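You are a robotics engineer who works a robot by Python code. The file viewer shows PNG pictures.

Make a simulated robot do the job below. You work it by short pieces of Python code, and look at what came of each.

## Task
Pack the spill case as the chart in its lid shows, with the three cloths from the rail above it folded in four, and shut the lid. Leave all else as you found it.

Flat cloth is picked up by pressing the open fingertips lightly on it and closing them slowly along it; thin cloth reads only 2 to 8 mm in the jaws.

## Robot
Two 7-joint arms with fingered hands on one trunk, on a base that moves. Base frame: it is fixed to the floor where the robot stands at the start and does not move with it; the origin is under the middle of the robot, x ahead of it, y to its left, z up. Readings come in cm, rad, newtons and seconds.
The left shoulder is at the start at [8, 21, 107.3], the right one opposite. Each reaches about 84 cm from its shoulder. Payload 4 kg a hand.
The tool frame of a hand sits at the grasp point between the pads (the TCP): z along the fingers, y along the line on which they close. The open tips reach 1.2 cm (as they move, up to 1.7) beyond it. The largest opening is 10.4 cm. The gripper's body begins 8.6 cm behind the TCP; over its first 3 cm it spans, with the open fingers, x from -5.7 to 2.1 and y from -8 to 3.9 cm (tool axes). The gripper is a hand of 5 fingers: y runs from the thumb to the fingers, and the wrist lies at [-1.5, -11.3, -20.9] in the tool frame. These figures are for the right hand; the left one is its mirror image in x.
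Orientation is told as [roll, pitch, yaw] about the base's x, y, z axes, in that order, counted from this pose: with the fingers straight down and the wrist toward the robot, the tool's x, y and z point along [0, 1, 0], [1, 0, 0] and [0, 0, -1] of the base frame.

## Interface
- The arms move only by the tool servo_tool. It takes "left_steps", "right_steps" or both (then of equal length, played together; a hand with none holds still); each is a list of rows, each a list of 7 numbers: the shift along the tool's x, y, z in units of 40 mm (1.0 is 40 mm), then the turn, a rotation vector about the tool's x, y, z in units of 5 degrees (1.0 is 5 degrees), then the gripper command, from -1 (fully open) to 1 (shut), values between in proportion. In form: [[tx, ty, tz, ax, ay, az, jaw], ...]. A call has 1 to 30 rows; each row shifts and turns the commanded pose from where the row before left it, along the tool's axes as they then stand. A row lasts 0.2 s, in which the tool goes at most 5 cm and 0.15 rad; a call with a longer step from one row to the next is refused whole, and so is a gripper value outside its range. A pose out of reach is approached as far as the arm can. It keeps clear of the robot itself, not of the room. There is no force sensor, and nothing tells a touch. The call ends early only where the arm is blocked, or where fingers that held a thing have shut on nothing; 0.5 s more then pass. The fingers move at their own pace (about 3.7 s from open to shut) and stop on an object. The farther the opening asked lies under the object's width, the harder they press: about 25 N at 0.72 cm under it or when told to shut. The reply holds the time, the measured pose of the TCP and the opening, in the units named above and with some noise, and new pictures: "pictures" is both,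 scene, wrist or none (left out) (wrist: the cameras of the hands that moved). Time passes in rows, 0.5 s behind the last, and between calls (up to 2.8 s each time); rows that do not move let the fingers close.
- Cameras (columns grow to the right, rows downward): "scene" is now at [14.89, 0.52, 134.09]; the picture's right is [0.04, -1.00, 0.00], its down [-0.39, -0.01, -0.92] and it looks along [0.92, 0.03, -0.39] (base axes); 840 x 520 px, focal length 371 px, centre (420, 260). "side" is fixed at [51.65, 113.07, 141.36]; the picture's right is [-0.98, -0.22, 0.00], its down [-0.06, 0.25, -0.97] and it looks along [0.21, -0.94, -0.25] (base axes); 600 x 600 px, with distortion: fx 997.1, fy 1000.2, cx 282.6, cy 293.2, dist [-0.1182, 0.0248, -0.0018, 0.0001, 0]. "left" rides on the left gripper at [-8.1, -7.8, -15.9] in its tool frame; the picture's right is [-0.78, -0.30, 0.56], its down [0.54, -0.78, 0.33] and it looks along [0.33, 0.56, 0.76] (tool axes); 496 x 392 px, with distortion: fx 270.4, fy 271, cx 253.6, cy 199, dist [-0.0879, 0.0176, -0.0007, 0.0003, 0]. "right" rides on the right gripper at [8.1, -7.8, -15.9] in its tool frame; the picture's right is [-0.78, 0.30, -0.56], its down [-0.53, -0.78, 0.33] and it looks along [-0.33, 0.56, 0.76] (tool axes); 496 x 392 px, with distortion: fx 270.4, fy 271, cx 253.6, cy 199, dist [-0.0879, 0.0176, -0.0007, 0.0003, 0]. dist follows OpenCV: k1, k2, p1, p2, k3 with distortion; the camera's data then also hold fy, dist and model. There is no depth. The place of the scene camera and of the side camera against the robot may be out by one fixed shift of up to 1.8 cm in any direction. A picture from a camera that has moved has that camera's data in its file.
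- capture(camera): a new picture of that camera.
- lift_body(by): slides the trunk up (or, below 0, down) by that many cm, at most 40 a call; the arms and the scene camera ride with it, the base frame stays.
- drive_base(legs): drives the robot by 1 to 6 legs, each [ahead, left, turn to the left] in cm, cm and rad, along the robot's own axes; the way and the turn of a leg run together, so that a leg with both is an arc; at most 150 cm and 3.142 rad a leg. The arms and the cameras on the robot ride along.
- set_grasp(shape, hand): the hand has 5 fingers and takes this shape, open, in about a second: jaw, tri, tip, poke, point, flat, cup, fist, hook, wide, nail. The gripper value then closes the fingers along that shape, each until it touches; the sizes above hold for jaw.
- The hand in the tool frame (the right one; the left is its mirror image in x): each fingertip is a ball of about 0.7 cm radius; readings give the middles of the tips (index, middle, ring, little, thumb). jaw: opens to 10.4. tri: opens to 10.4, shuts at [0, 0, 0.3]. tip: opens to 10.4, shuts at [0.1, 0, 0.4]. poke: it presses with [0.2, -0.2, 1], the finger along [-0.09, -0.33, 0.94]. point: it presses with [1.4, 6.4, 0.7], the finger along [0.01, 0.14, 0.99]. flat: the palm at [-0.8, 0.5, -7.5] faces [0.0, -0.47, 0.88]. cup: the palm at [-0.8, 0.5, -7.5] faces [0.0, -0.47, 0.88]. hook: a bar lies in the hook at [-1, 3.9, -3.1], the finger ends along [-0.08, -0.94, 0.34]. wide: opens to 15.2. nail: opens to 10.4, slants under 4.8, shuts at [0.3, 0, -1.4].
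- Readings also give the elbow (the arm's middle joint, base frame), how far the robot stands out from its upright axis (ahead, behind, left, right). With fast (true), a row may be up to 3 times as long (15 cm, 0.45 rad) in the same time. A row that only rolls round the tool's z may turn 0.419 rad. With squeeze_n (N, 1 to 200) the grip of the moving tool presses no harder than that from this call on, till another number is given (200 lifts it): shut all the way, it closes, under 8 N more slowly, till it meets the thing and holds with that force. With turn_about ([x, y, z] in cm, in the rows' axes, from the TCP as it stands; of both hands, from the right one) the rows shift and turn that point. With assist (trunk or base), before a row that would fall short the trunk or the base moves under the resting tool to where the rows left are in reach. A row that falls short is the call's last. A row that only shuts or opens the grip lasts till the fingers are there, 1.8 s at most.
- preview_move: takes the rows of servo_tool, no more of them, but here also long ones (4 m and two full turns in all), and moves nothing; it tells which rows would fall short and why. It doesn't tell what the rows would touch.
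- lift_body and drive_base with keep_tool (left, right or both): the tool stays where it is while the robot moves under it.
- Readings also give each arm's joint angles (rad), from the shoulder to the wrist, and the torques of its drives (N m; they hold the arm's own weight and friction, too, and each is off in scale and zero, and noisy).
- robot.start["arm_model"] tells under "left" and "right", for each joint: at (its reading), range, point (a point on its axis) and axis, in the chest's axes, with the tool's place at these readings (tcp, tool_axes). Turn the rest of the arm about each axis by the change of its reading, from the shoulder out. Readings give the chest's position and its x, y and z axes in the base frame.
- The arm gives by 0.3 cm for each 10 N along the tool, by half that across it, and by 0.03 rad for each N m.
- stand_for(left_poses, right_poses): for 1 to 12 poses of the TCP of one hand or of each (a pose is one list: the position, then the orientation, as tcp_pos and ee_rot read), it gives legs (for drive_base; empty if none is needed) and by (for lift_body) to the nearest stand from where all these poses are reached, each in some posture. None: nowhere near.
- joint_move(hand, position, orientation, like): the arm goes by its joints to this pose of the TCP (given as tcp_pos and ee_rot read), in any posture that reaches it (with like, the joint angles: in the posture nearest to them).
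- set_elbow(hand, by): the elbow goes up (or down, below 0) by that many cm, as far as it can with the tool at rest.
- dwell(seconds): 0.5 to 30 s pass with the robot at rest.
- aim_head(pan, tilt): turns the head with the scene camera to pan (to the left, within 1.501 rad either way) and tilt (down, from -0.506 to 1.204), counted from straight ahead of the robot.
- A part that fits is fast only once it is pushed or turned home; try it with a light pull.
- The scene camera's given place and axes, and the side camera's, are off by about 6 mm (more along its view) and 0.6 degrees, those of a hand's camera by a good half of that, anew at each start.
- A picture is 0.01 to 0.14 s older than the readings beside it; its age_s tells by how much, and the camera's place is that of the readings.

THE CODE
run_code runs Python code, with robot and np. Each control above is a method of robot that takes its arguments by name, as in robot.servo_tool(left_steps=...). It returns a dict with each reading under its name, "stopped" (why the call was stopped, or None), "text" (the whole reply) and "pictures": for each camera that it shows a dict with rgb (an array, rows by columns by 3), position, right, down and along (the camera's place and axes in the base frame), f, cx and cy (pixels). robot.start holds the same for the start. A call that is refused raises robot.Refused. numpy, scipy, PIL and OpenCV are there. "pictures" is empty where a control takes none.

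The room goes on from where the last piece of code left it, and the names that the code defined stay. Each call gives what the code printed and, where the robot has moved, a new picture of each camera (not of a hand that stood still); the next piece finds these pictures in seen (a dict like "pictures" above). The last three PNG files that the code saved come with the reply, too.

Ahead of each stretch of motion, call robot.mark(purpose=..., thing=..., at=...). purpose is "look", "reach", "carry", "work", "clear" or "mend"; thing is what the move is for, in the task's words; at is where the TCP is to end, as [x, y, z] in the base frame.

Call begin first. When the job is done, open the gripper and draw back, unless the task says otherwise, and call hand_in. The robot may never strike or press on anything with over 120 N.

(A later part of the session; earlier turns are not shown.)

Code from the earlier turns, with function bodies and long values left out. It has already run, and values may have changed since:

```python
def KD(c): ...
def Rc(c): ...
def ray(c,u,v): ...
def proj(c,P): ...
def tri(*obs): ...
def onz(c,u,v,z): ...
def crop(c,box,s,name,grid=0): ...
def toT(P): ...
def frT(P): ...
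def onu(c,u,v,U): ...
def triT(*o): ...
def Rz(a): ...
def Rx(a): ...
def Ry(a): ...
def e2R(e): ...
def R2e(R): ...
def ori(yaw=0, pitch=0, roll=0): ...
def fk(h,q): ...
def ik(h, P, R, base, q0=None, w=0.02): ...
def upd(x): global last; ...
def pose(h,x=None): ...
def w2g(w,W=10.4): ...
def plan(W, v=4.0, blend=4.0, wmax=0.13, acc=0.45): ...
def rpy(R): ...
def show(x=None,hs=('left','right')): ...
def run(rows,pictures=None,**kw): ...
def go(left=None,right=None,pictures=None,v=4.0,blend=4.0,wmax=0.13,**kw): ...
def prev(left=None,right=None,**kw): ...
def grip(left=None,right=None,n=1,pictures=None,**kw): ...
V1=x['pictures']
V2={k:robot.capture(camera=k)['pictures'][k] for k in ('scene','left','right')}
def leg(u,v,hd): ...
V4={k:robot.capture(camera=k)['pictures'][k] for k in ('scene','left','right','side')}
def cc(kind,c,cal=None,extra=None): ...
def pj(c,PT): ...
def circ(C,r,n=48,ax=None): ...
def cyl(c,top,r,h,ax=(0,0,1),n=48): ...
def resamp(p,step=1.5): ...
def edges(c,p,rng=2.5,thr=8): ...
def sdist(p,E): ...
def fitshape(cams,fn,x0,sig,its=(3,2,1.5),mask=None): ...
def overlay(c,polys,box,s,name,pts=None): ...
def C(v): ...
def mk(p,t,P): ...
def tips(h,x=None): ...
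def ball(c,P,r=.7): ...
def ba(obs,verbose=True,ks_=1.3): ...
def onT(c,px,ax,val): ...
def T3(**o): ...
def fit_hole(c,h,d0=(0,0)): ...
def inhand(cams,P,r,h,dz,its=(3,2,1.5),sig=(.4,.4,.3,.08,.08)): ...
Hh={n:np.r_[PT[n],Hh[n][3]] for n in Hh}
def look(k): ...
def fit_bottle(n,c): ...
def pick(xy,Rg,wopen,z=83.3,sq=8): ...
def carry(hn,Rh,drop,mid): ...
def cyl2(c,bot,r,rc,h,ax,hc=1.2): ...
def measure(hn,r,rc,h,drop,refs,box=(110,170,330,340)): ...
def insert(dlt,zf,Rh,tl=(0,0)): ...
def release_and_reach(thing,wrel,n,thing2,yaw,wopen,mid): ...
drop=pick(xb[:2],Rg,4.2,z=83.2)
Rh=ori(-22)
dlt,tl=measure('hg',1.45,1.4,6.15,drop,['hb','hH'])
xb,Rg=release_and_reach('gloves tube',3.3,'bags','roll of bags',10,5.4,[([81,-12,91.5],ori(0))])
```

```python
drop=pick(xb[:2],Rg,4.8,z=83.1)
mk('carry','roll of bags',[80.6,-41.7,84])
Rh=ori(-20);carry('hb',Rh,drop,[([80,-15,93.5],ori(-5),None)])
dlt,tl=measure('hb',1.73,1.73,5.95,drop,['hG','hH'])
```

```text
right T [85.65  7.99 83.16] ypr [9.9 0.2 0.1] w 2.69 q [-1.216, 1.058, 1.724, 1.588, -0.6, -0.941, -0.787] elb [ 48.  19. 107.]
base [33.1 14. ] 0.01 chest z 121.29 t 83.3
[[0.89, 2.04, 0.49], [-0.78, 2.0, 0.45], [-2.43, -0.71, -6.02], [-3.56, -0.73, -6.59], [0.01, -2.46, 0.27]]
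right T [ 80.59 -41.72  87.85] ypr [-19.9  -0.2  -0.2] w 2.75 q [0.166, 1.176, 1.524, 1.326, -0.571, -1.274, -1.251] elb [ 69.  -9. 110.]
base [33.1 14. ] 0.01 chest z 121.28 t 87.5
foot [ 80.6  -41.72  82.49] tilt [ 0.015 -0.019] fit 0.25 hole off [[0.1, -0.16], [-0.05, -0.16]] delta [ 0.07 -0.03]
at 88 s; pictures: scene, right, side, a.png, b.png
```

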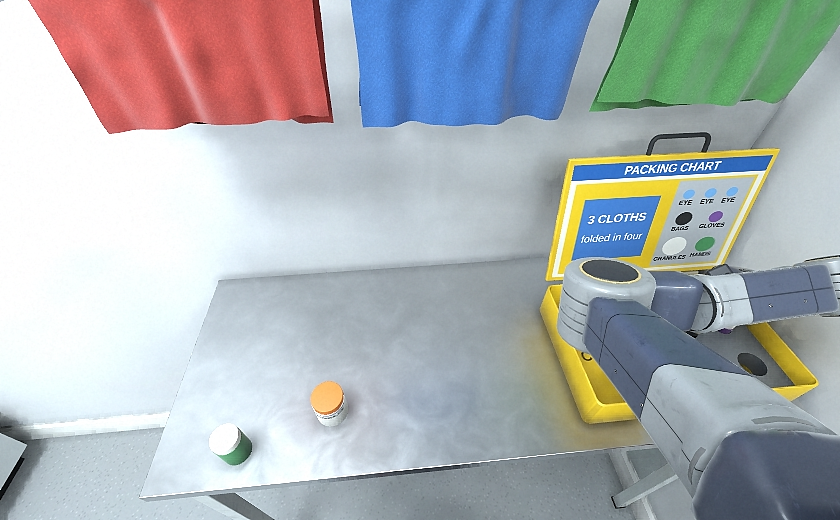

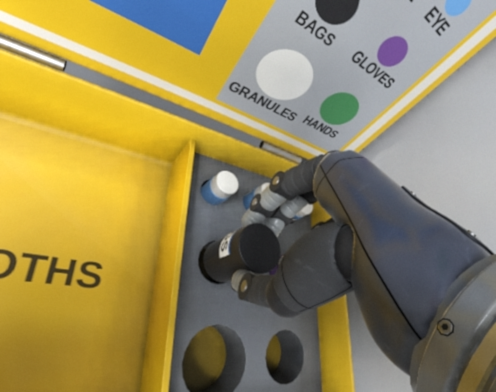

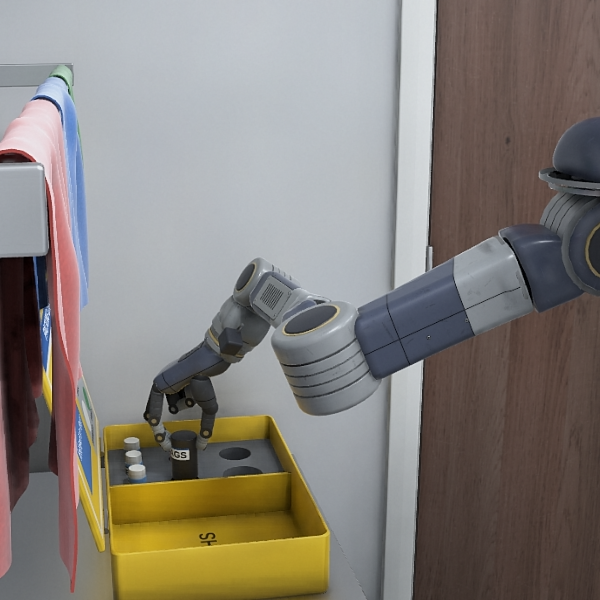

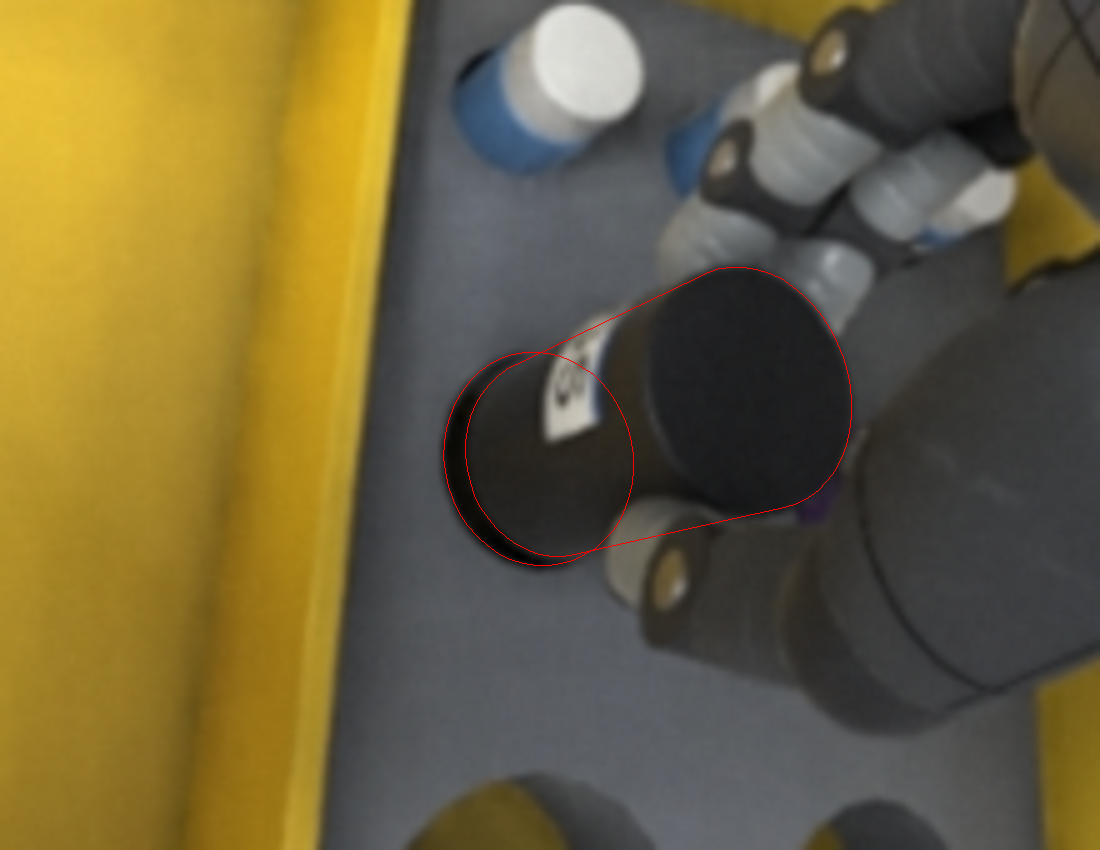

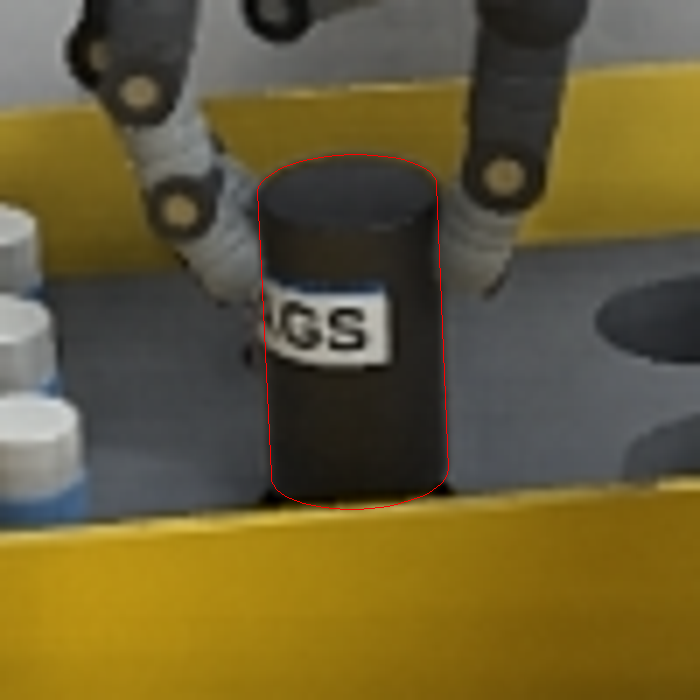

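```python
insert([0.03,-0.02],83.8,Rh,tl)
```

```text
right T [ 80.59 -41.73  83.84] ypr [-19.9   0.2  -0.1] w 2.72 q [0.178, 1.1, 1.557, 1.265, -0.49, -1.199, -1.278] elb [ 68.  -9. 108.]
base [33.1 14. ] 0.01 chest z 121.28 t 89.2
at 89 s; pictures: scene, right, side, a.png
```

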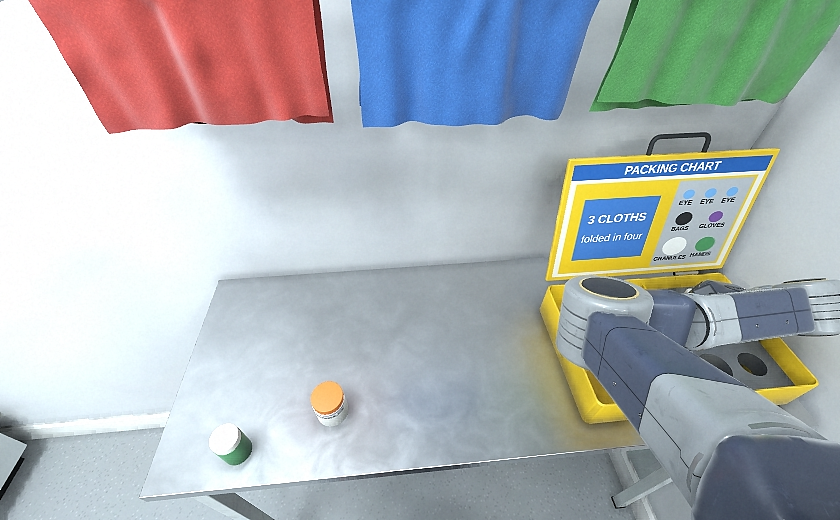

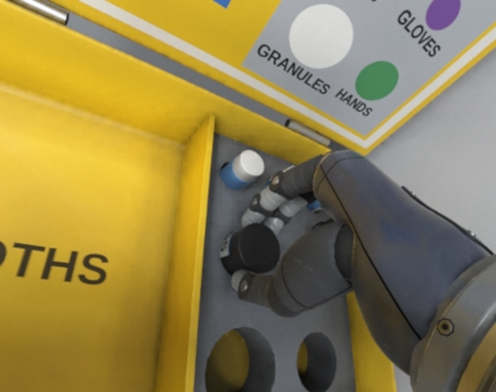

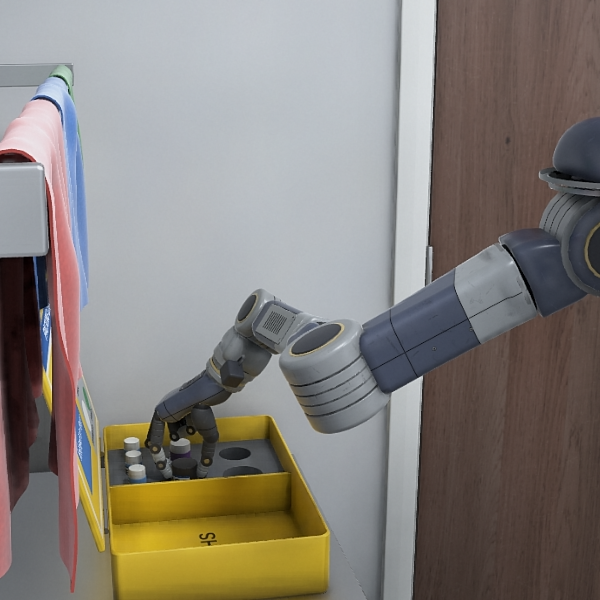

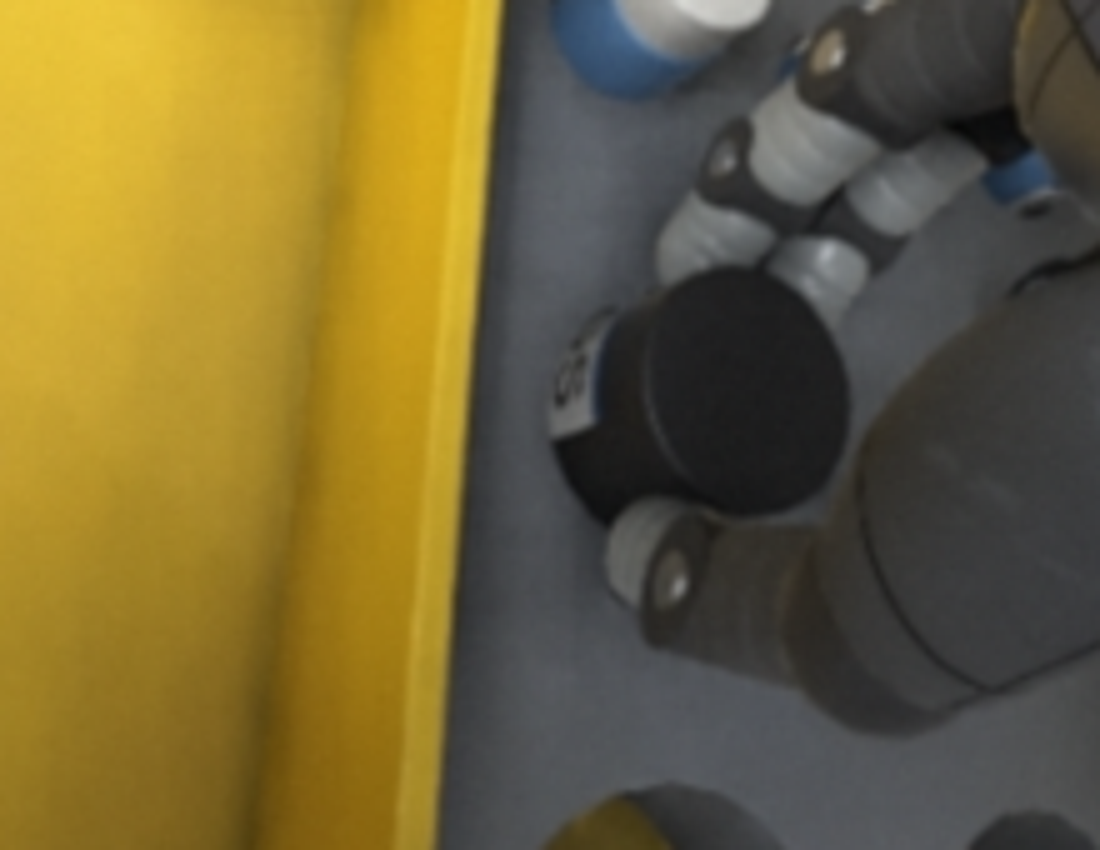

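```python
x=prev(right=[([78,-36,91],None,None),([77,5,91.5],ori(15),None),([73,28,91.5],ori(35),None),([68,41.9,90.5],ori(50),None),([68,41.9,83],ori(50),None)])
if 'every row is in reach' in x['text']:
    xb,Rg=release_and_reach('roll of bags',3.9,'green','hands gel bottle',50,6.2,[([77,5,91.5],ori(15)),([73,28,91.5],ori(35))])
```

```text
26 rows: every row is in reach
right fingertips at the last pose, as now bent (base frame): [[45.6, 67.9, 82.9], [47.3, 67.4, 82.9], [48.2, 64.6, 89.8], [49.3, 64.1, 90.3], [45.2, 63.5, 83.0]]
right T [68.28 42.02 86.79] ypr [49.7  0.2 -0. ] w 6.43 q [-1.731, 1.292, 1.695, 1.262, -0.974, -0.801, -0.611] elb [ 34.  22. 113.]
base [33. 14.] 0.01 chest z 121.28 t 95.9
[67.88 41.91 84.35] 0.25 [67.98 41.91 84.11]
at 96 s; pictures: scene, right, side, a.png
```

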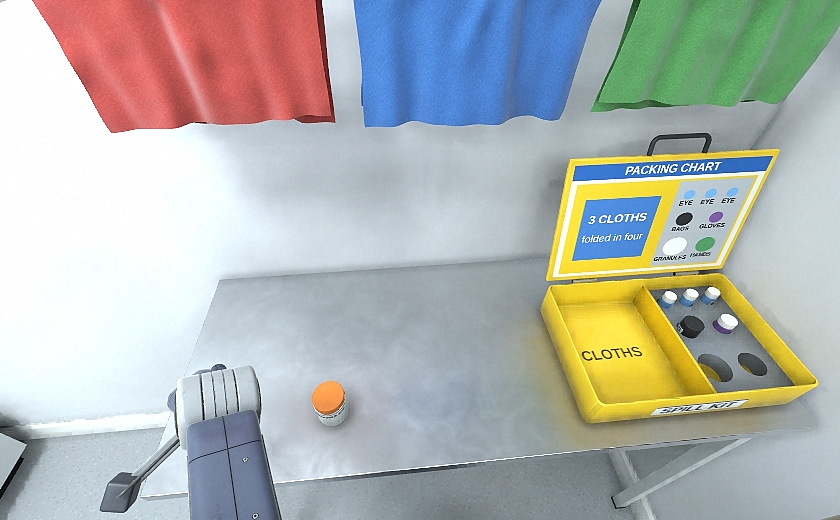

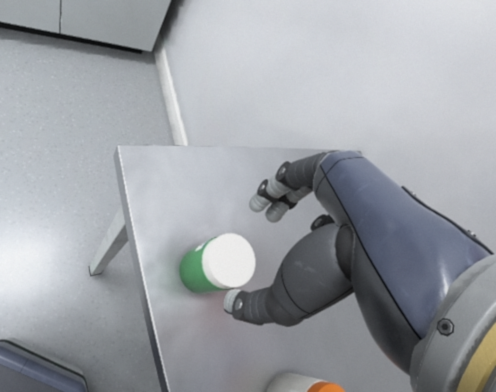

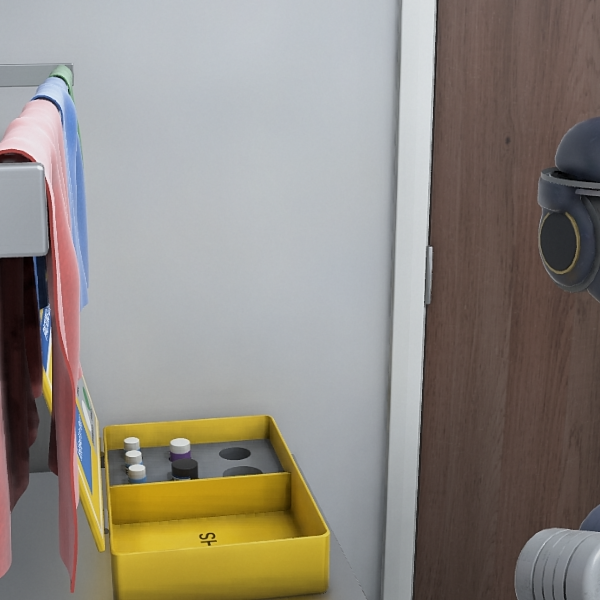

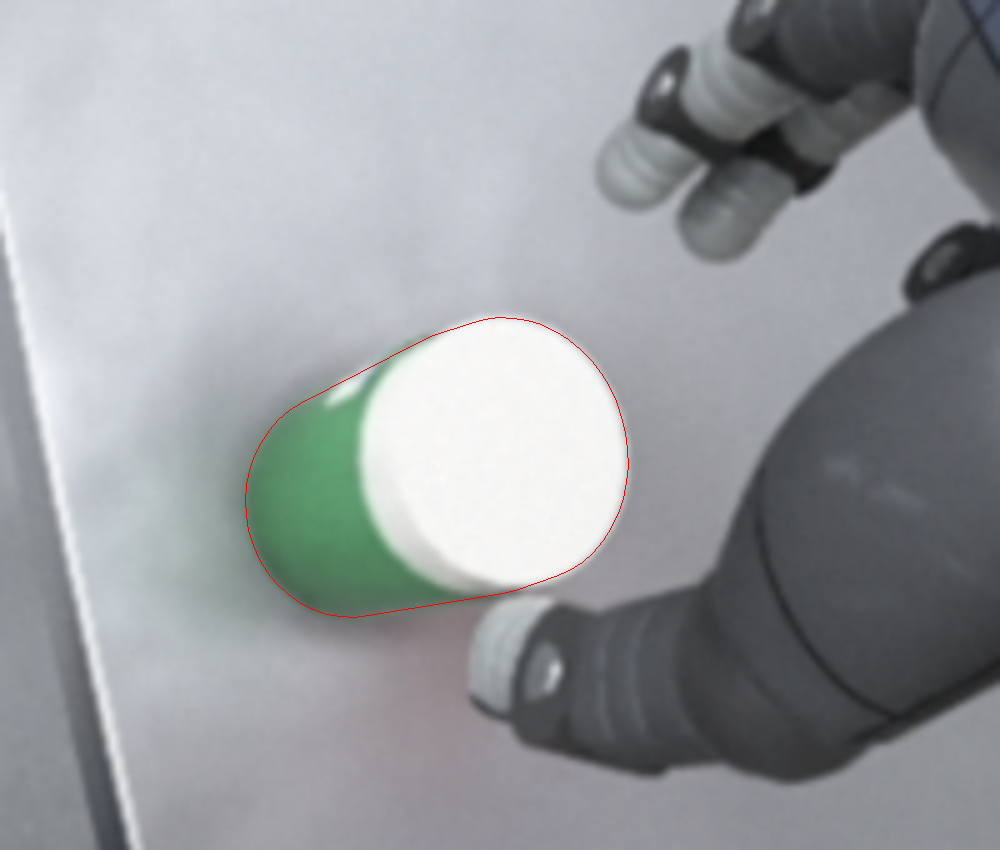

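```python
drop=pick([67.9,41.9],Rg,5.6,z=83.2,sq=12)
mk('carry','hands gel bottle',[72.6,-49.2,84])
Rh=ori(-25);carry('hH',Rh,drop,[([74,25,93.5],ori(33),None),([77,-10,93.5],ori(-3),None)])
dlt,tl=measure('hH',2.14,2.05,6.35,drop,['hG'])
```

```text
right T [67.97 41.92 83.18] ypr [50.2  0.1  0. ] w 3.58 q [-1.721, 1.23, 1.737, 1.21, -0.92, -0.735, -0.634] elb [ 35.  21. 112.]
base [33.1 14. ] 0.01 chest z 121.27 t 98.4
[[0.92, 2.51, 0.44], [-0.93, 2.41, 0.4], [-2.48, -0.68, -6.05], [-3.59, -0.79, -6.57], [-0.02, -2.73, 0.3]]
right T [ 72.39 -49.35  87.93] ypr [-25.4  -0.1  -0. ] w 3.52 q [0.429, 1.201, 1.532, 1.279, -0.572, -1.333, -1.367] elb [ 67. -16. 110.]
base [33.1 14. ] 0.01 chest z 121.25 t 104.6
foot [ 72.46 -49.19  82.55] tilt [ 0.023 -0.032] fit 0.25 hole off [[0.08, -0.2]] delta [ 0.25 -0.13]
at 105 s; pictures: scene, right, side, a.png, b.png
```

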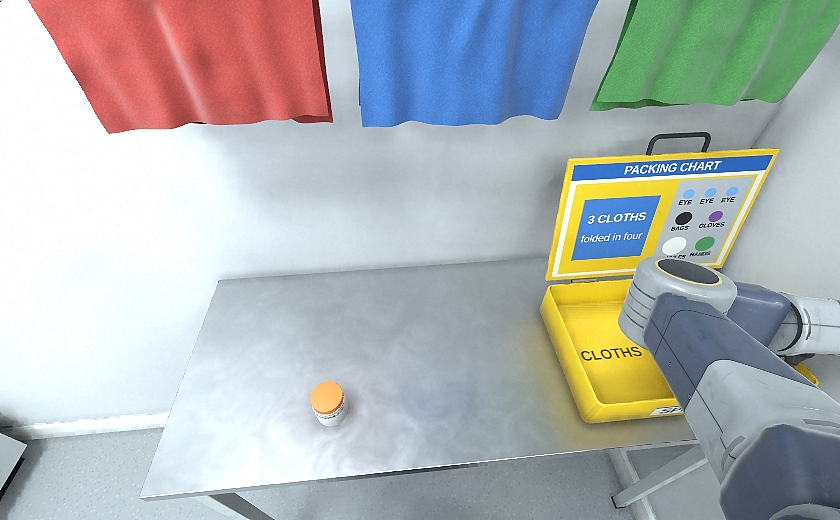

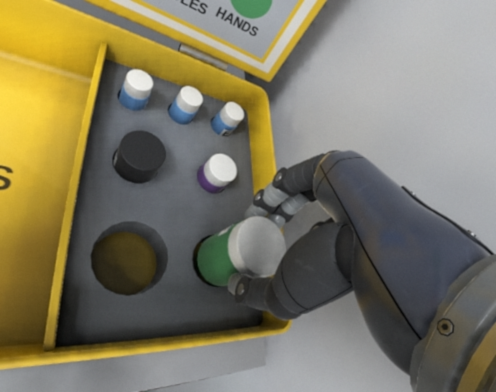

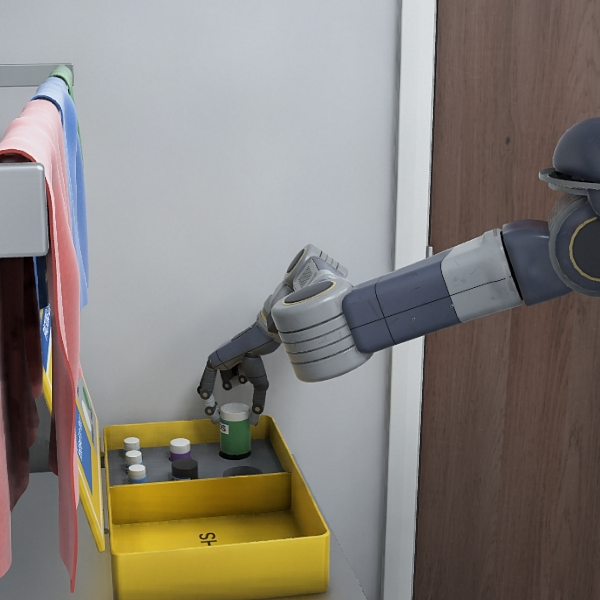

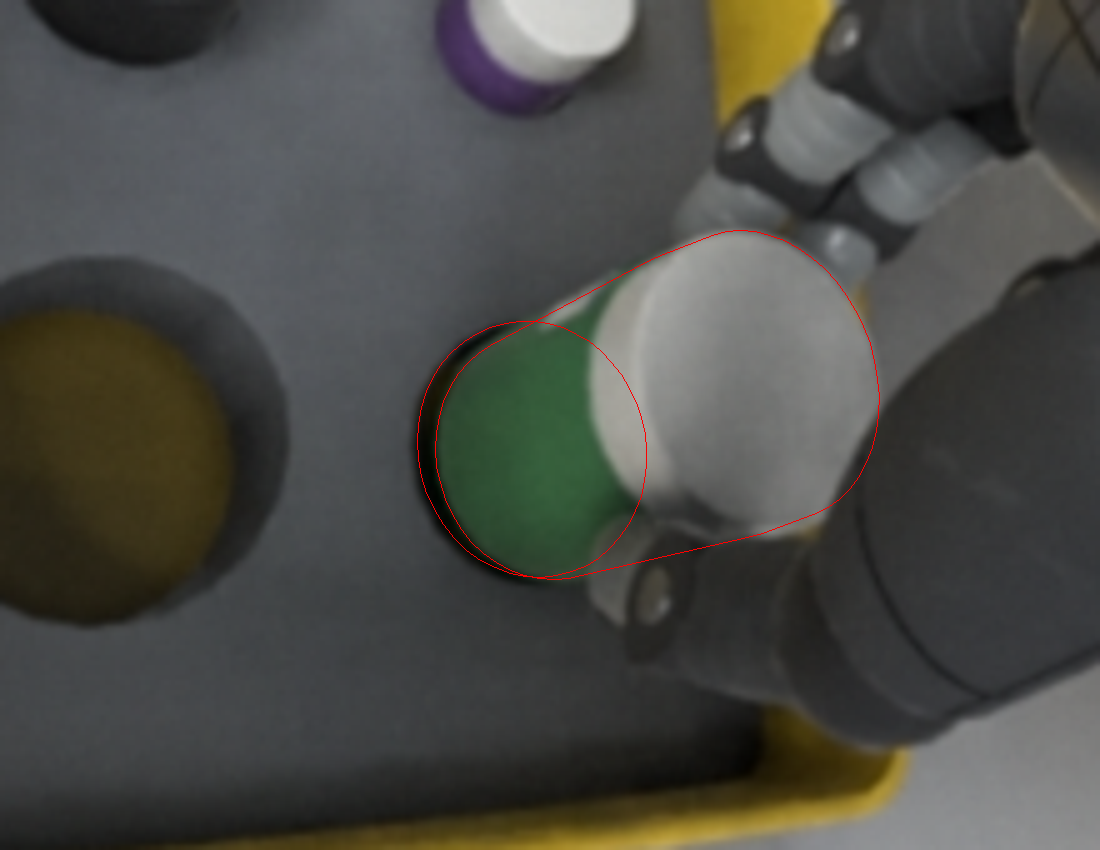

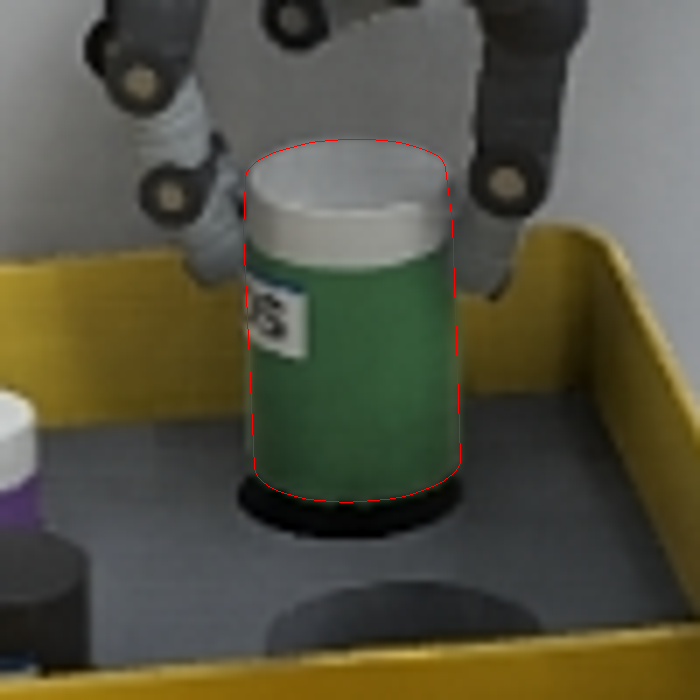

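```python
insert([0.11,-0.08],83.85,Rh,tl)
```

```text
right T [ 72.49 -49.36  83.91] ypr [-24.9  -0.2   0. ] w 3.49 q [0.447, 1.14, 1.576, 1.208, -0.524, -1.255, -1.403] elb [ 67. -17. 109.]
base [33.1 14. ] 0.01 chest z 121.23 t 106.1
at 106 s; pictures: scene, right, side, a.png
```

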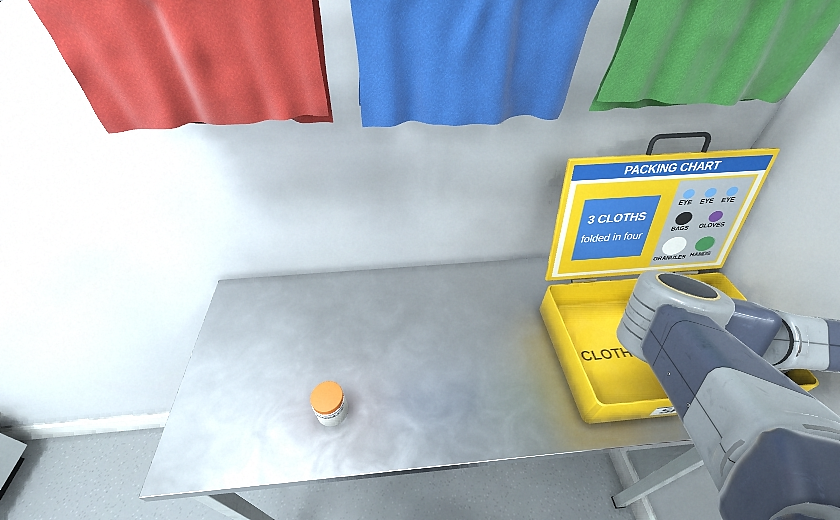

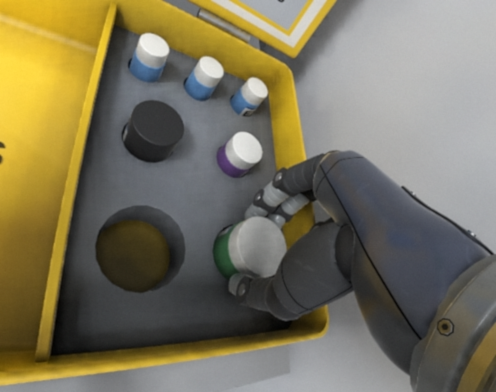

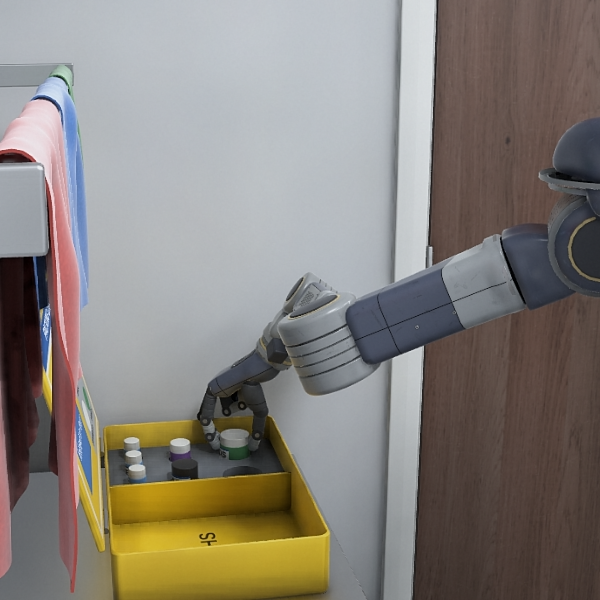

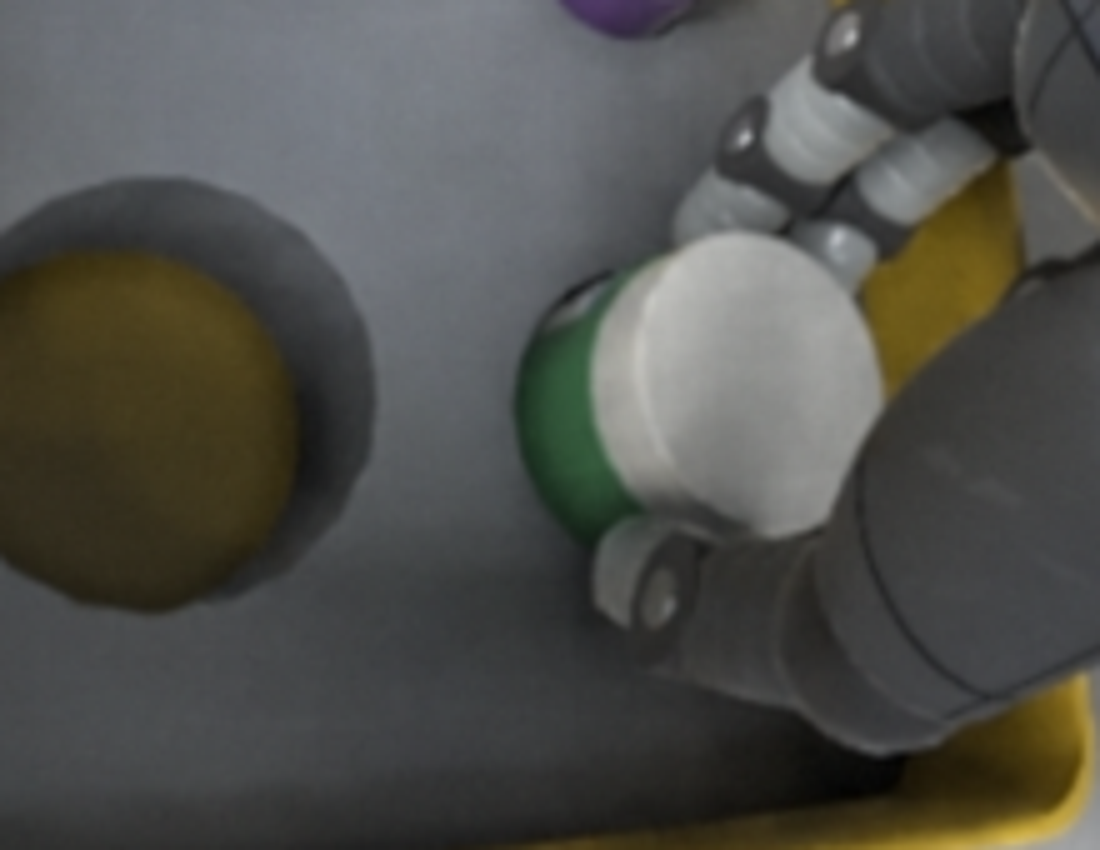

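```python
c=look('right');xg,e=fit_hole(c,Hh['hG']);print(xg,e,Hh['hG']);Hh['hG'][:2]=xg[:2]
xb,Rg=release_and_reach('hands gel bottle',4.7,'gran','granules jar',33,7.2,[([76,0,91.5],ori(10))])
```

```text
[ 72.57776585 -41.95547955   2.78717254] 0.2452901752467457 [ 72.50638871 -41.77623471  82.04839331   2.80063225]
right T [72.99 27.09 86.45] ypr [33.2 -0.   0.1] w 7.36 q [-1.682, 1.401, 1.92, 1.665, -0.826, -0.77, -0.918] elb [ 36.  23. 117.]
base [33. 14.] 0.01 chest z 120.98 t 112.4
[73.02 26.92 84.12] 0.24 [73.11 26.92 83.72]
at 112 s; pictures: scene, right, side, a.png
```

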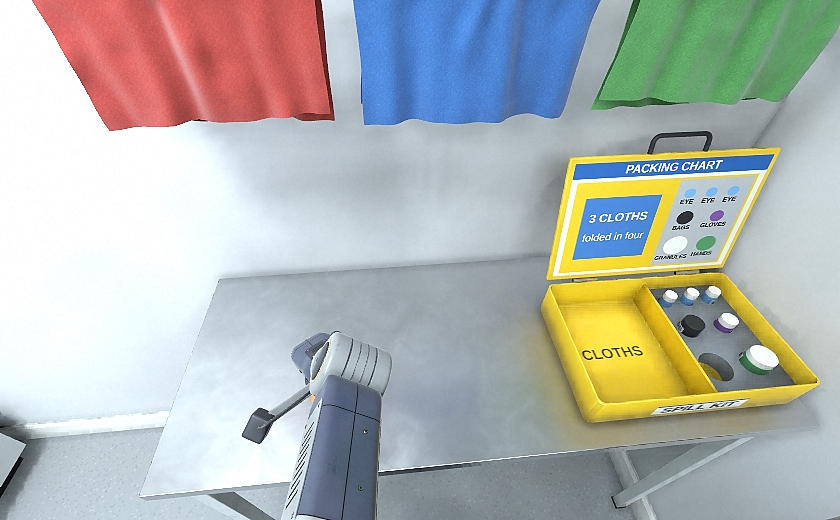

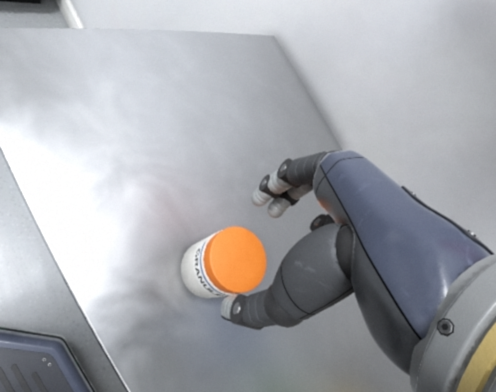

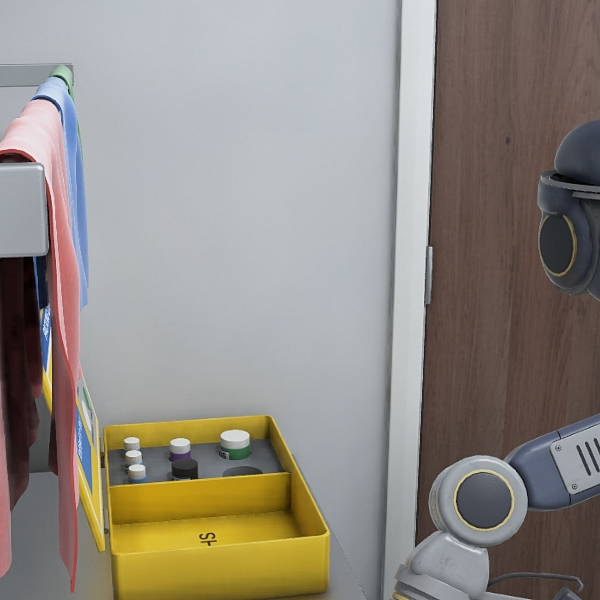

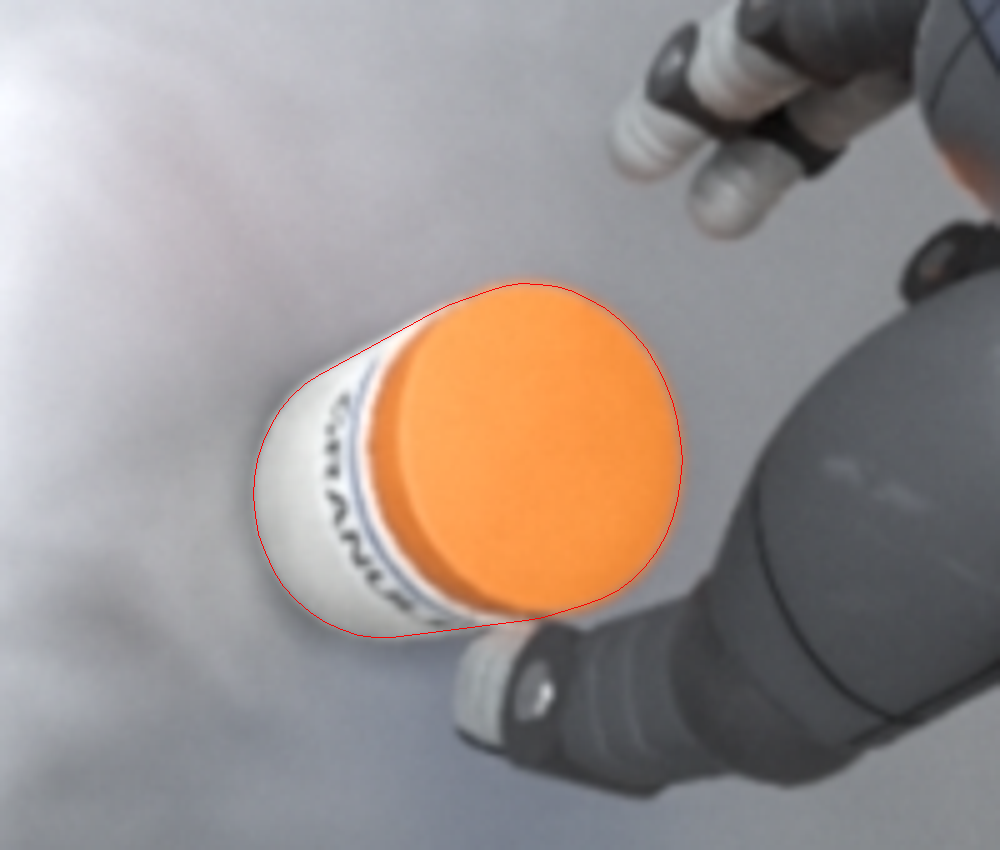

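```python
drop=pick([73.03,26.92],Rg,6.6,z=83.05,sq=15)
mk('carry','granules jar',[72.6,-42,84])
Rh=ori(-27);carry('hG',Rh,drop,[([77,-10,93.5],ori(-3),None)])
def measure2(hn,r,rc,h,drop,box=(110,170,330,340)):
    c=look('right');d_=look('side');P,R=pose('right')
    fn=lambda c,x:cyl2(c,x[:3],r,rc,h,(x[3],x[4],1))
    x,e=fitshape([c,d_],fn,np.r_[P-[0,0,drop],0,0],np.array([.5,.5,.15,.06,.06]),its=(4,2.5,1.5))
    hh=Hh[hn];dlt=hh[:2]-x[:2];print('foot',x[:3].round(2),'tilt',x[3:].round(3),'fit',round(e,2),'delta',dlt.round(2))
    overlay(c,[pj(c,circ(hh[:3],hh[3])),fn(c,x)],box,5,'a.png')
    u0,v0=pj(d_,P)[0].astype(int);overlay(d_,[fn(d_,x),pj(d_,circ(hh[:3],hh[3]))],(u0-50,v0-30,u0+50,v0+70),7,'b.png')
    return dlt,x[3:]
dlt,tl=measure2('hG',2.63,2.53,6.1,drop)
```

```text
right T [73.08 26.83 83.08] ypr [33.1 -0.   0.1] w 4.61 q [-1.674, 1.311, 1.953, 1.613, -0.728, -0.74, -0.937] elb [ 36.  22. 114.]
base [33.1 14. ] 0.01 chest z 120.98 t 115.2
[[0.87, 2.93, 0.37], [-0.88, 2.9, 0.33], [-2.5, -0.79, -6.05], [-3.61, -0.78, -6.75], [0.0, -3.17, 0.3]]
right T [ 72.19 -42.05  88.  ] ypr [-27.3   0.1  -0.1] w 4.58 q [0.169, 1.251, 1.71, 1.583, -0.597, -1.314, -1.443] elb [ 70.  -9. 112.]
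base [33.1 14. ] 0.01 chest z 121.29 t 120.2
foot [ 72.3  -41.89  82.82] tilt [ 0.019 -0.029] fit 0.44 delta [ 0.28 -0.07]
at 120 s; pictures: scene, right, side, a.png, b.png
```

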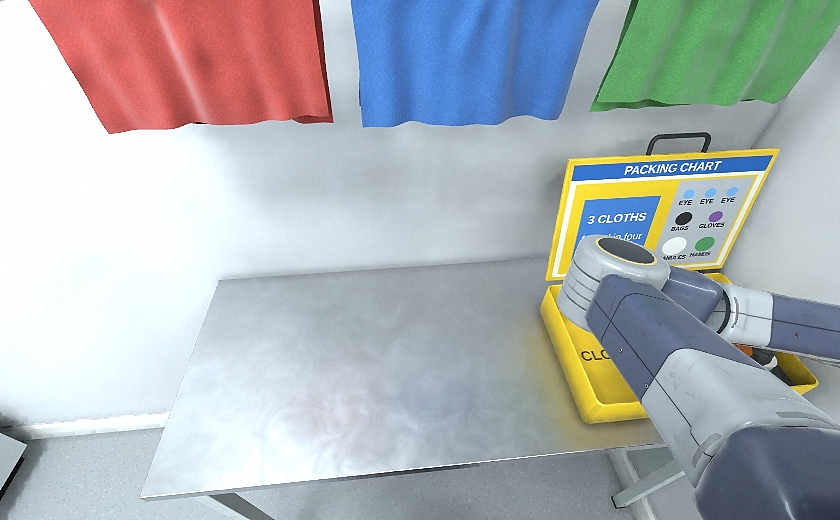

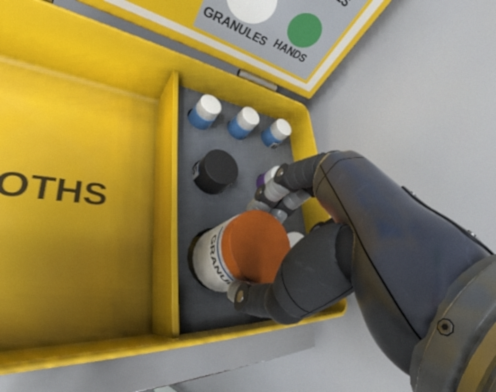

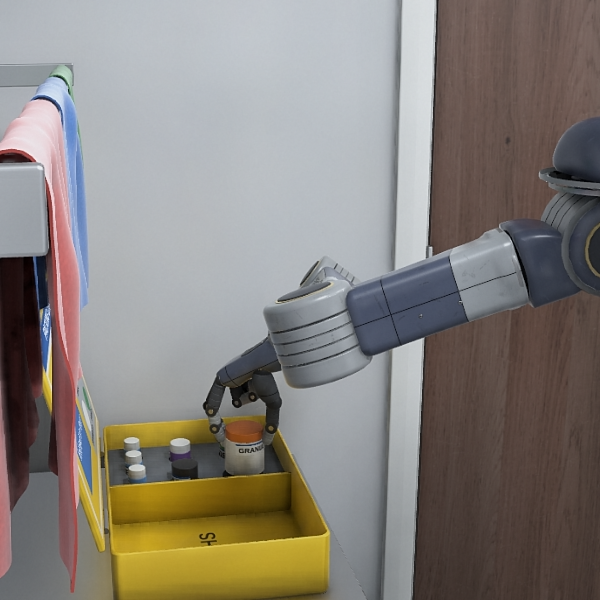

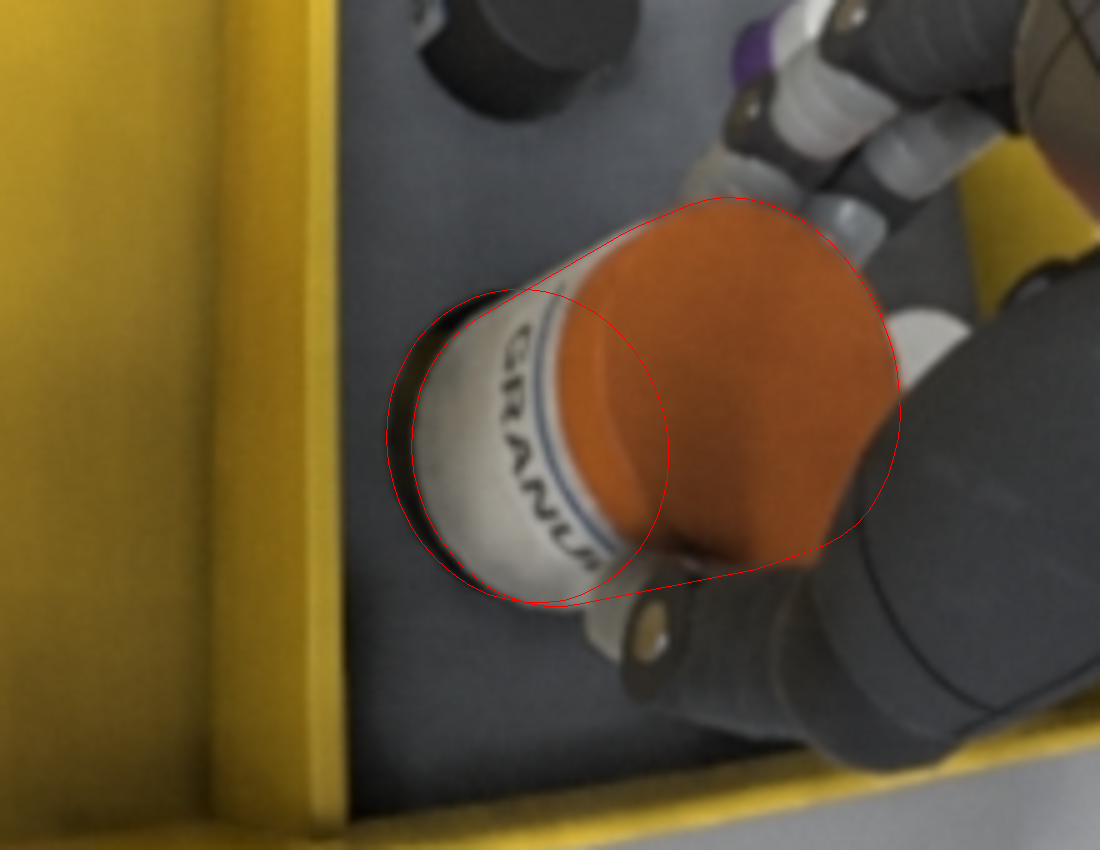

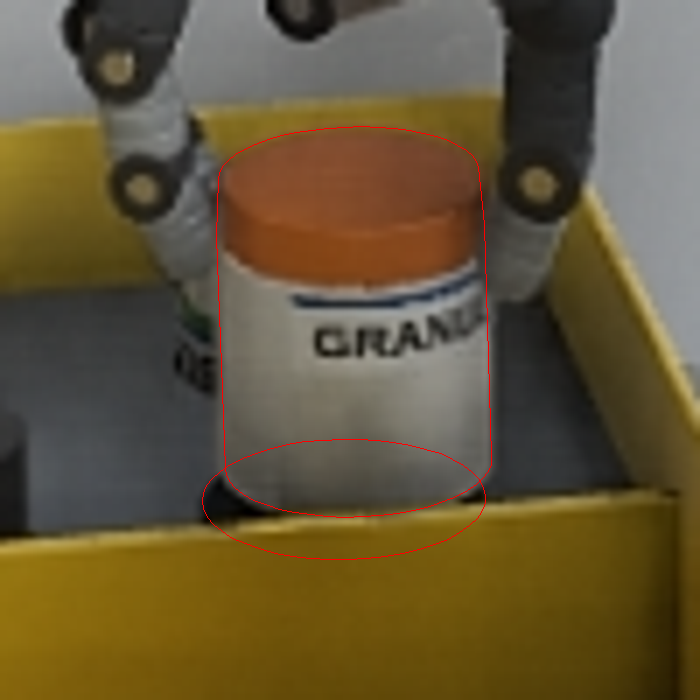

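```python
insert([0.26,-0.06],83.7,Rh,tl)
```

```text
right T [ 72.5  -42.05  83.74] ypr [-27.3   0.2  -0. ] w 4.48 q [0.178, 1.18, 1.773, 1.508, -0.522, -1.232, -1.473] elb [ 69. -10. 110.]
base [33.1 14. ] 0.01 chest z 121.27 t 121.8
at 122 s; pictures: scene, right, side, a.png
```

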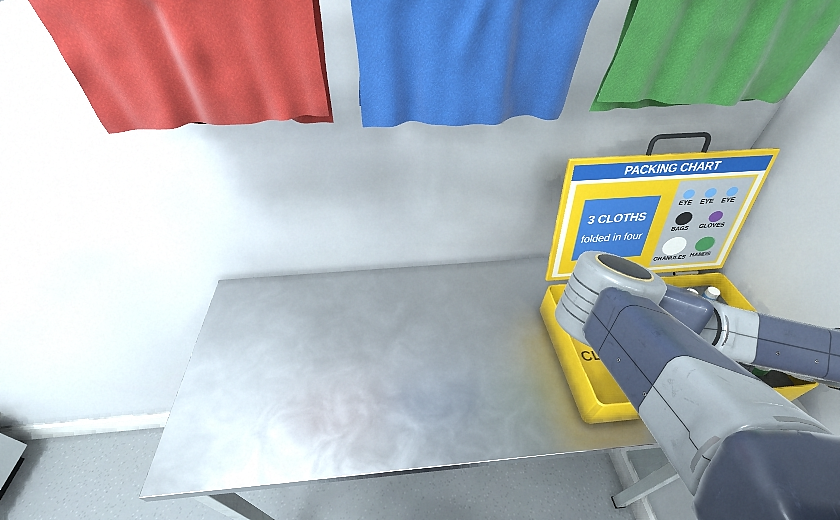

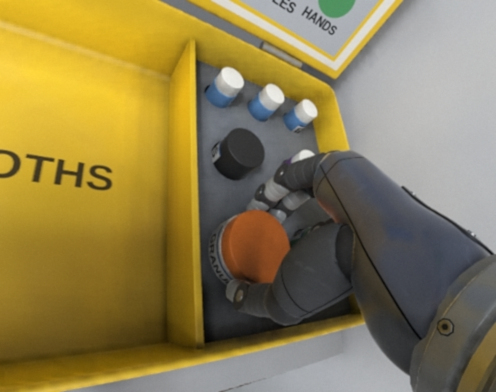

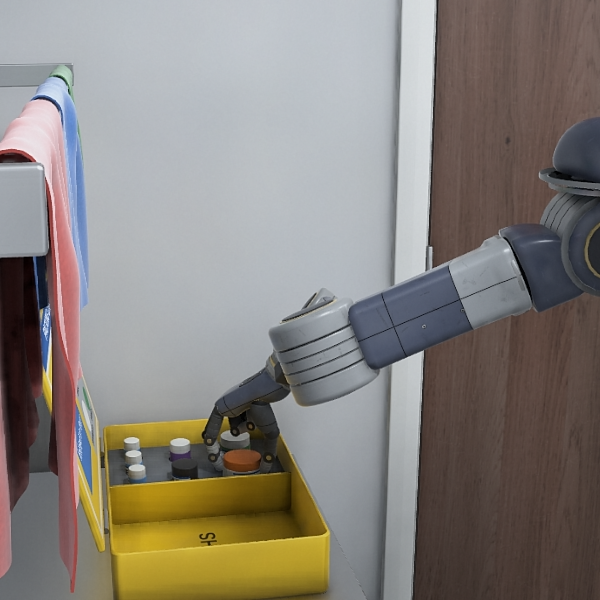

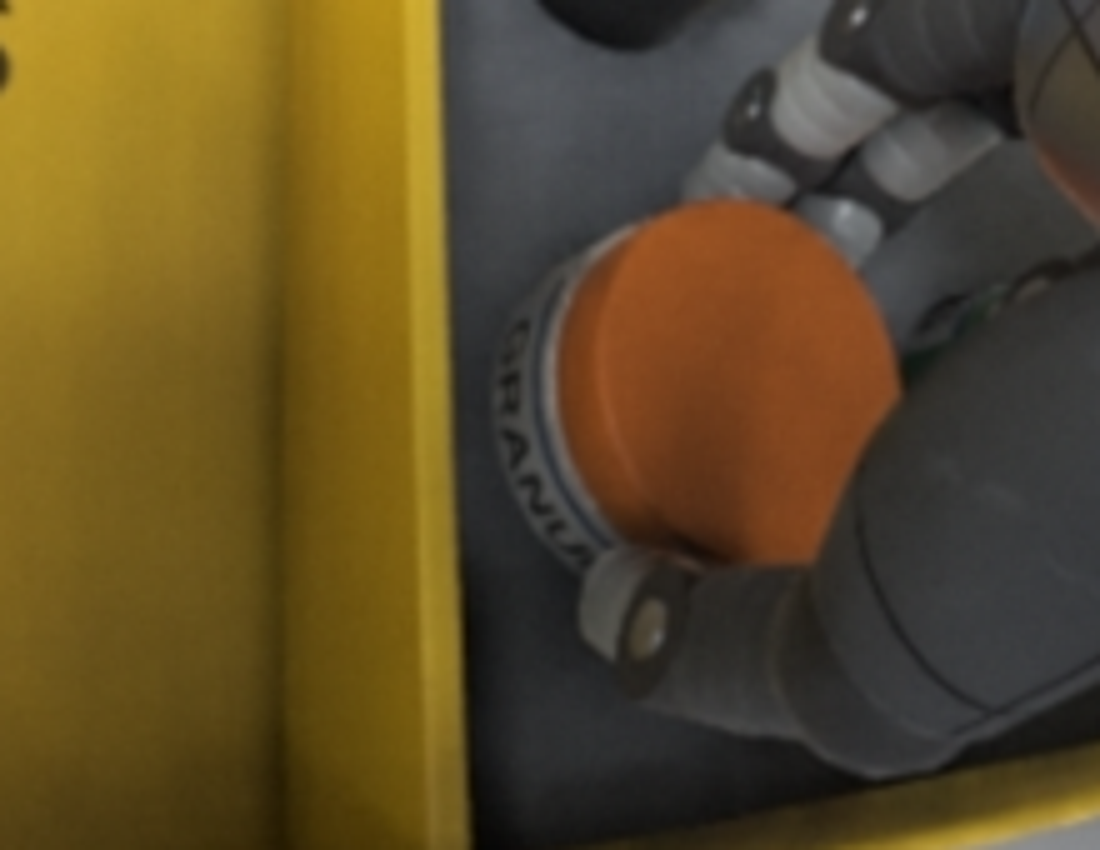

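```python
crop(V1['scene'],(420,0,840,170),3,'a.png',20)
crop(V2['scene'],(420,50,840,230),3,'b.png',20)
crop(V4['scene'],(20,0,840,150),2,'c.png',20)
```

```text
at 122 s; pictures: a.png, b.png, c.png
```

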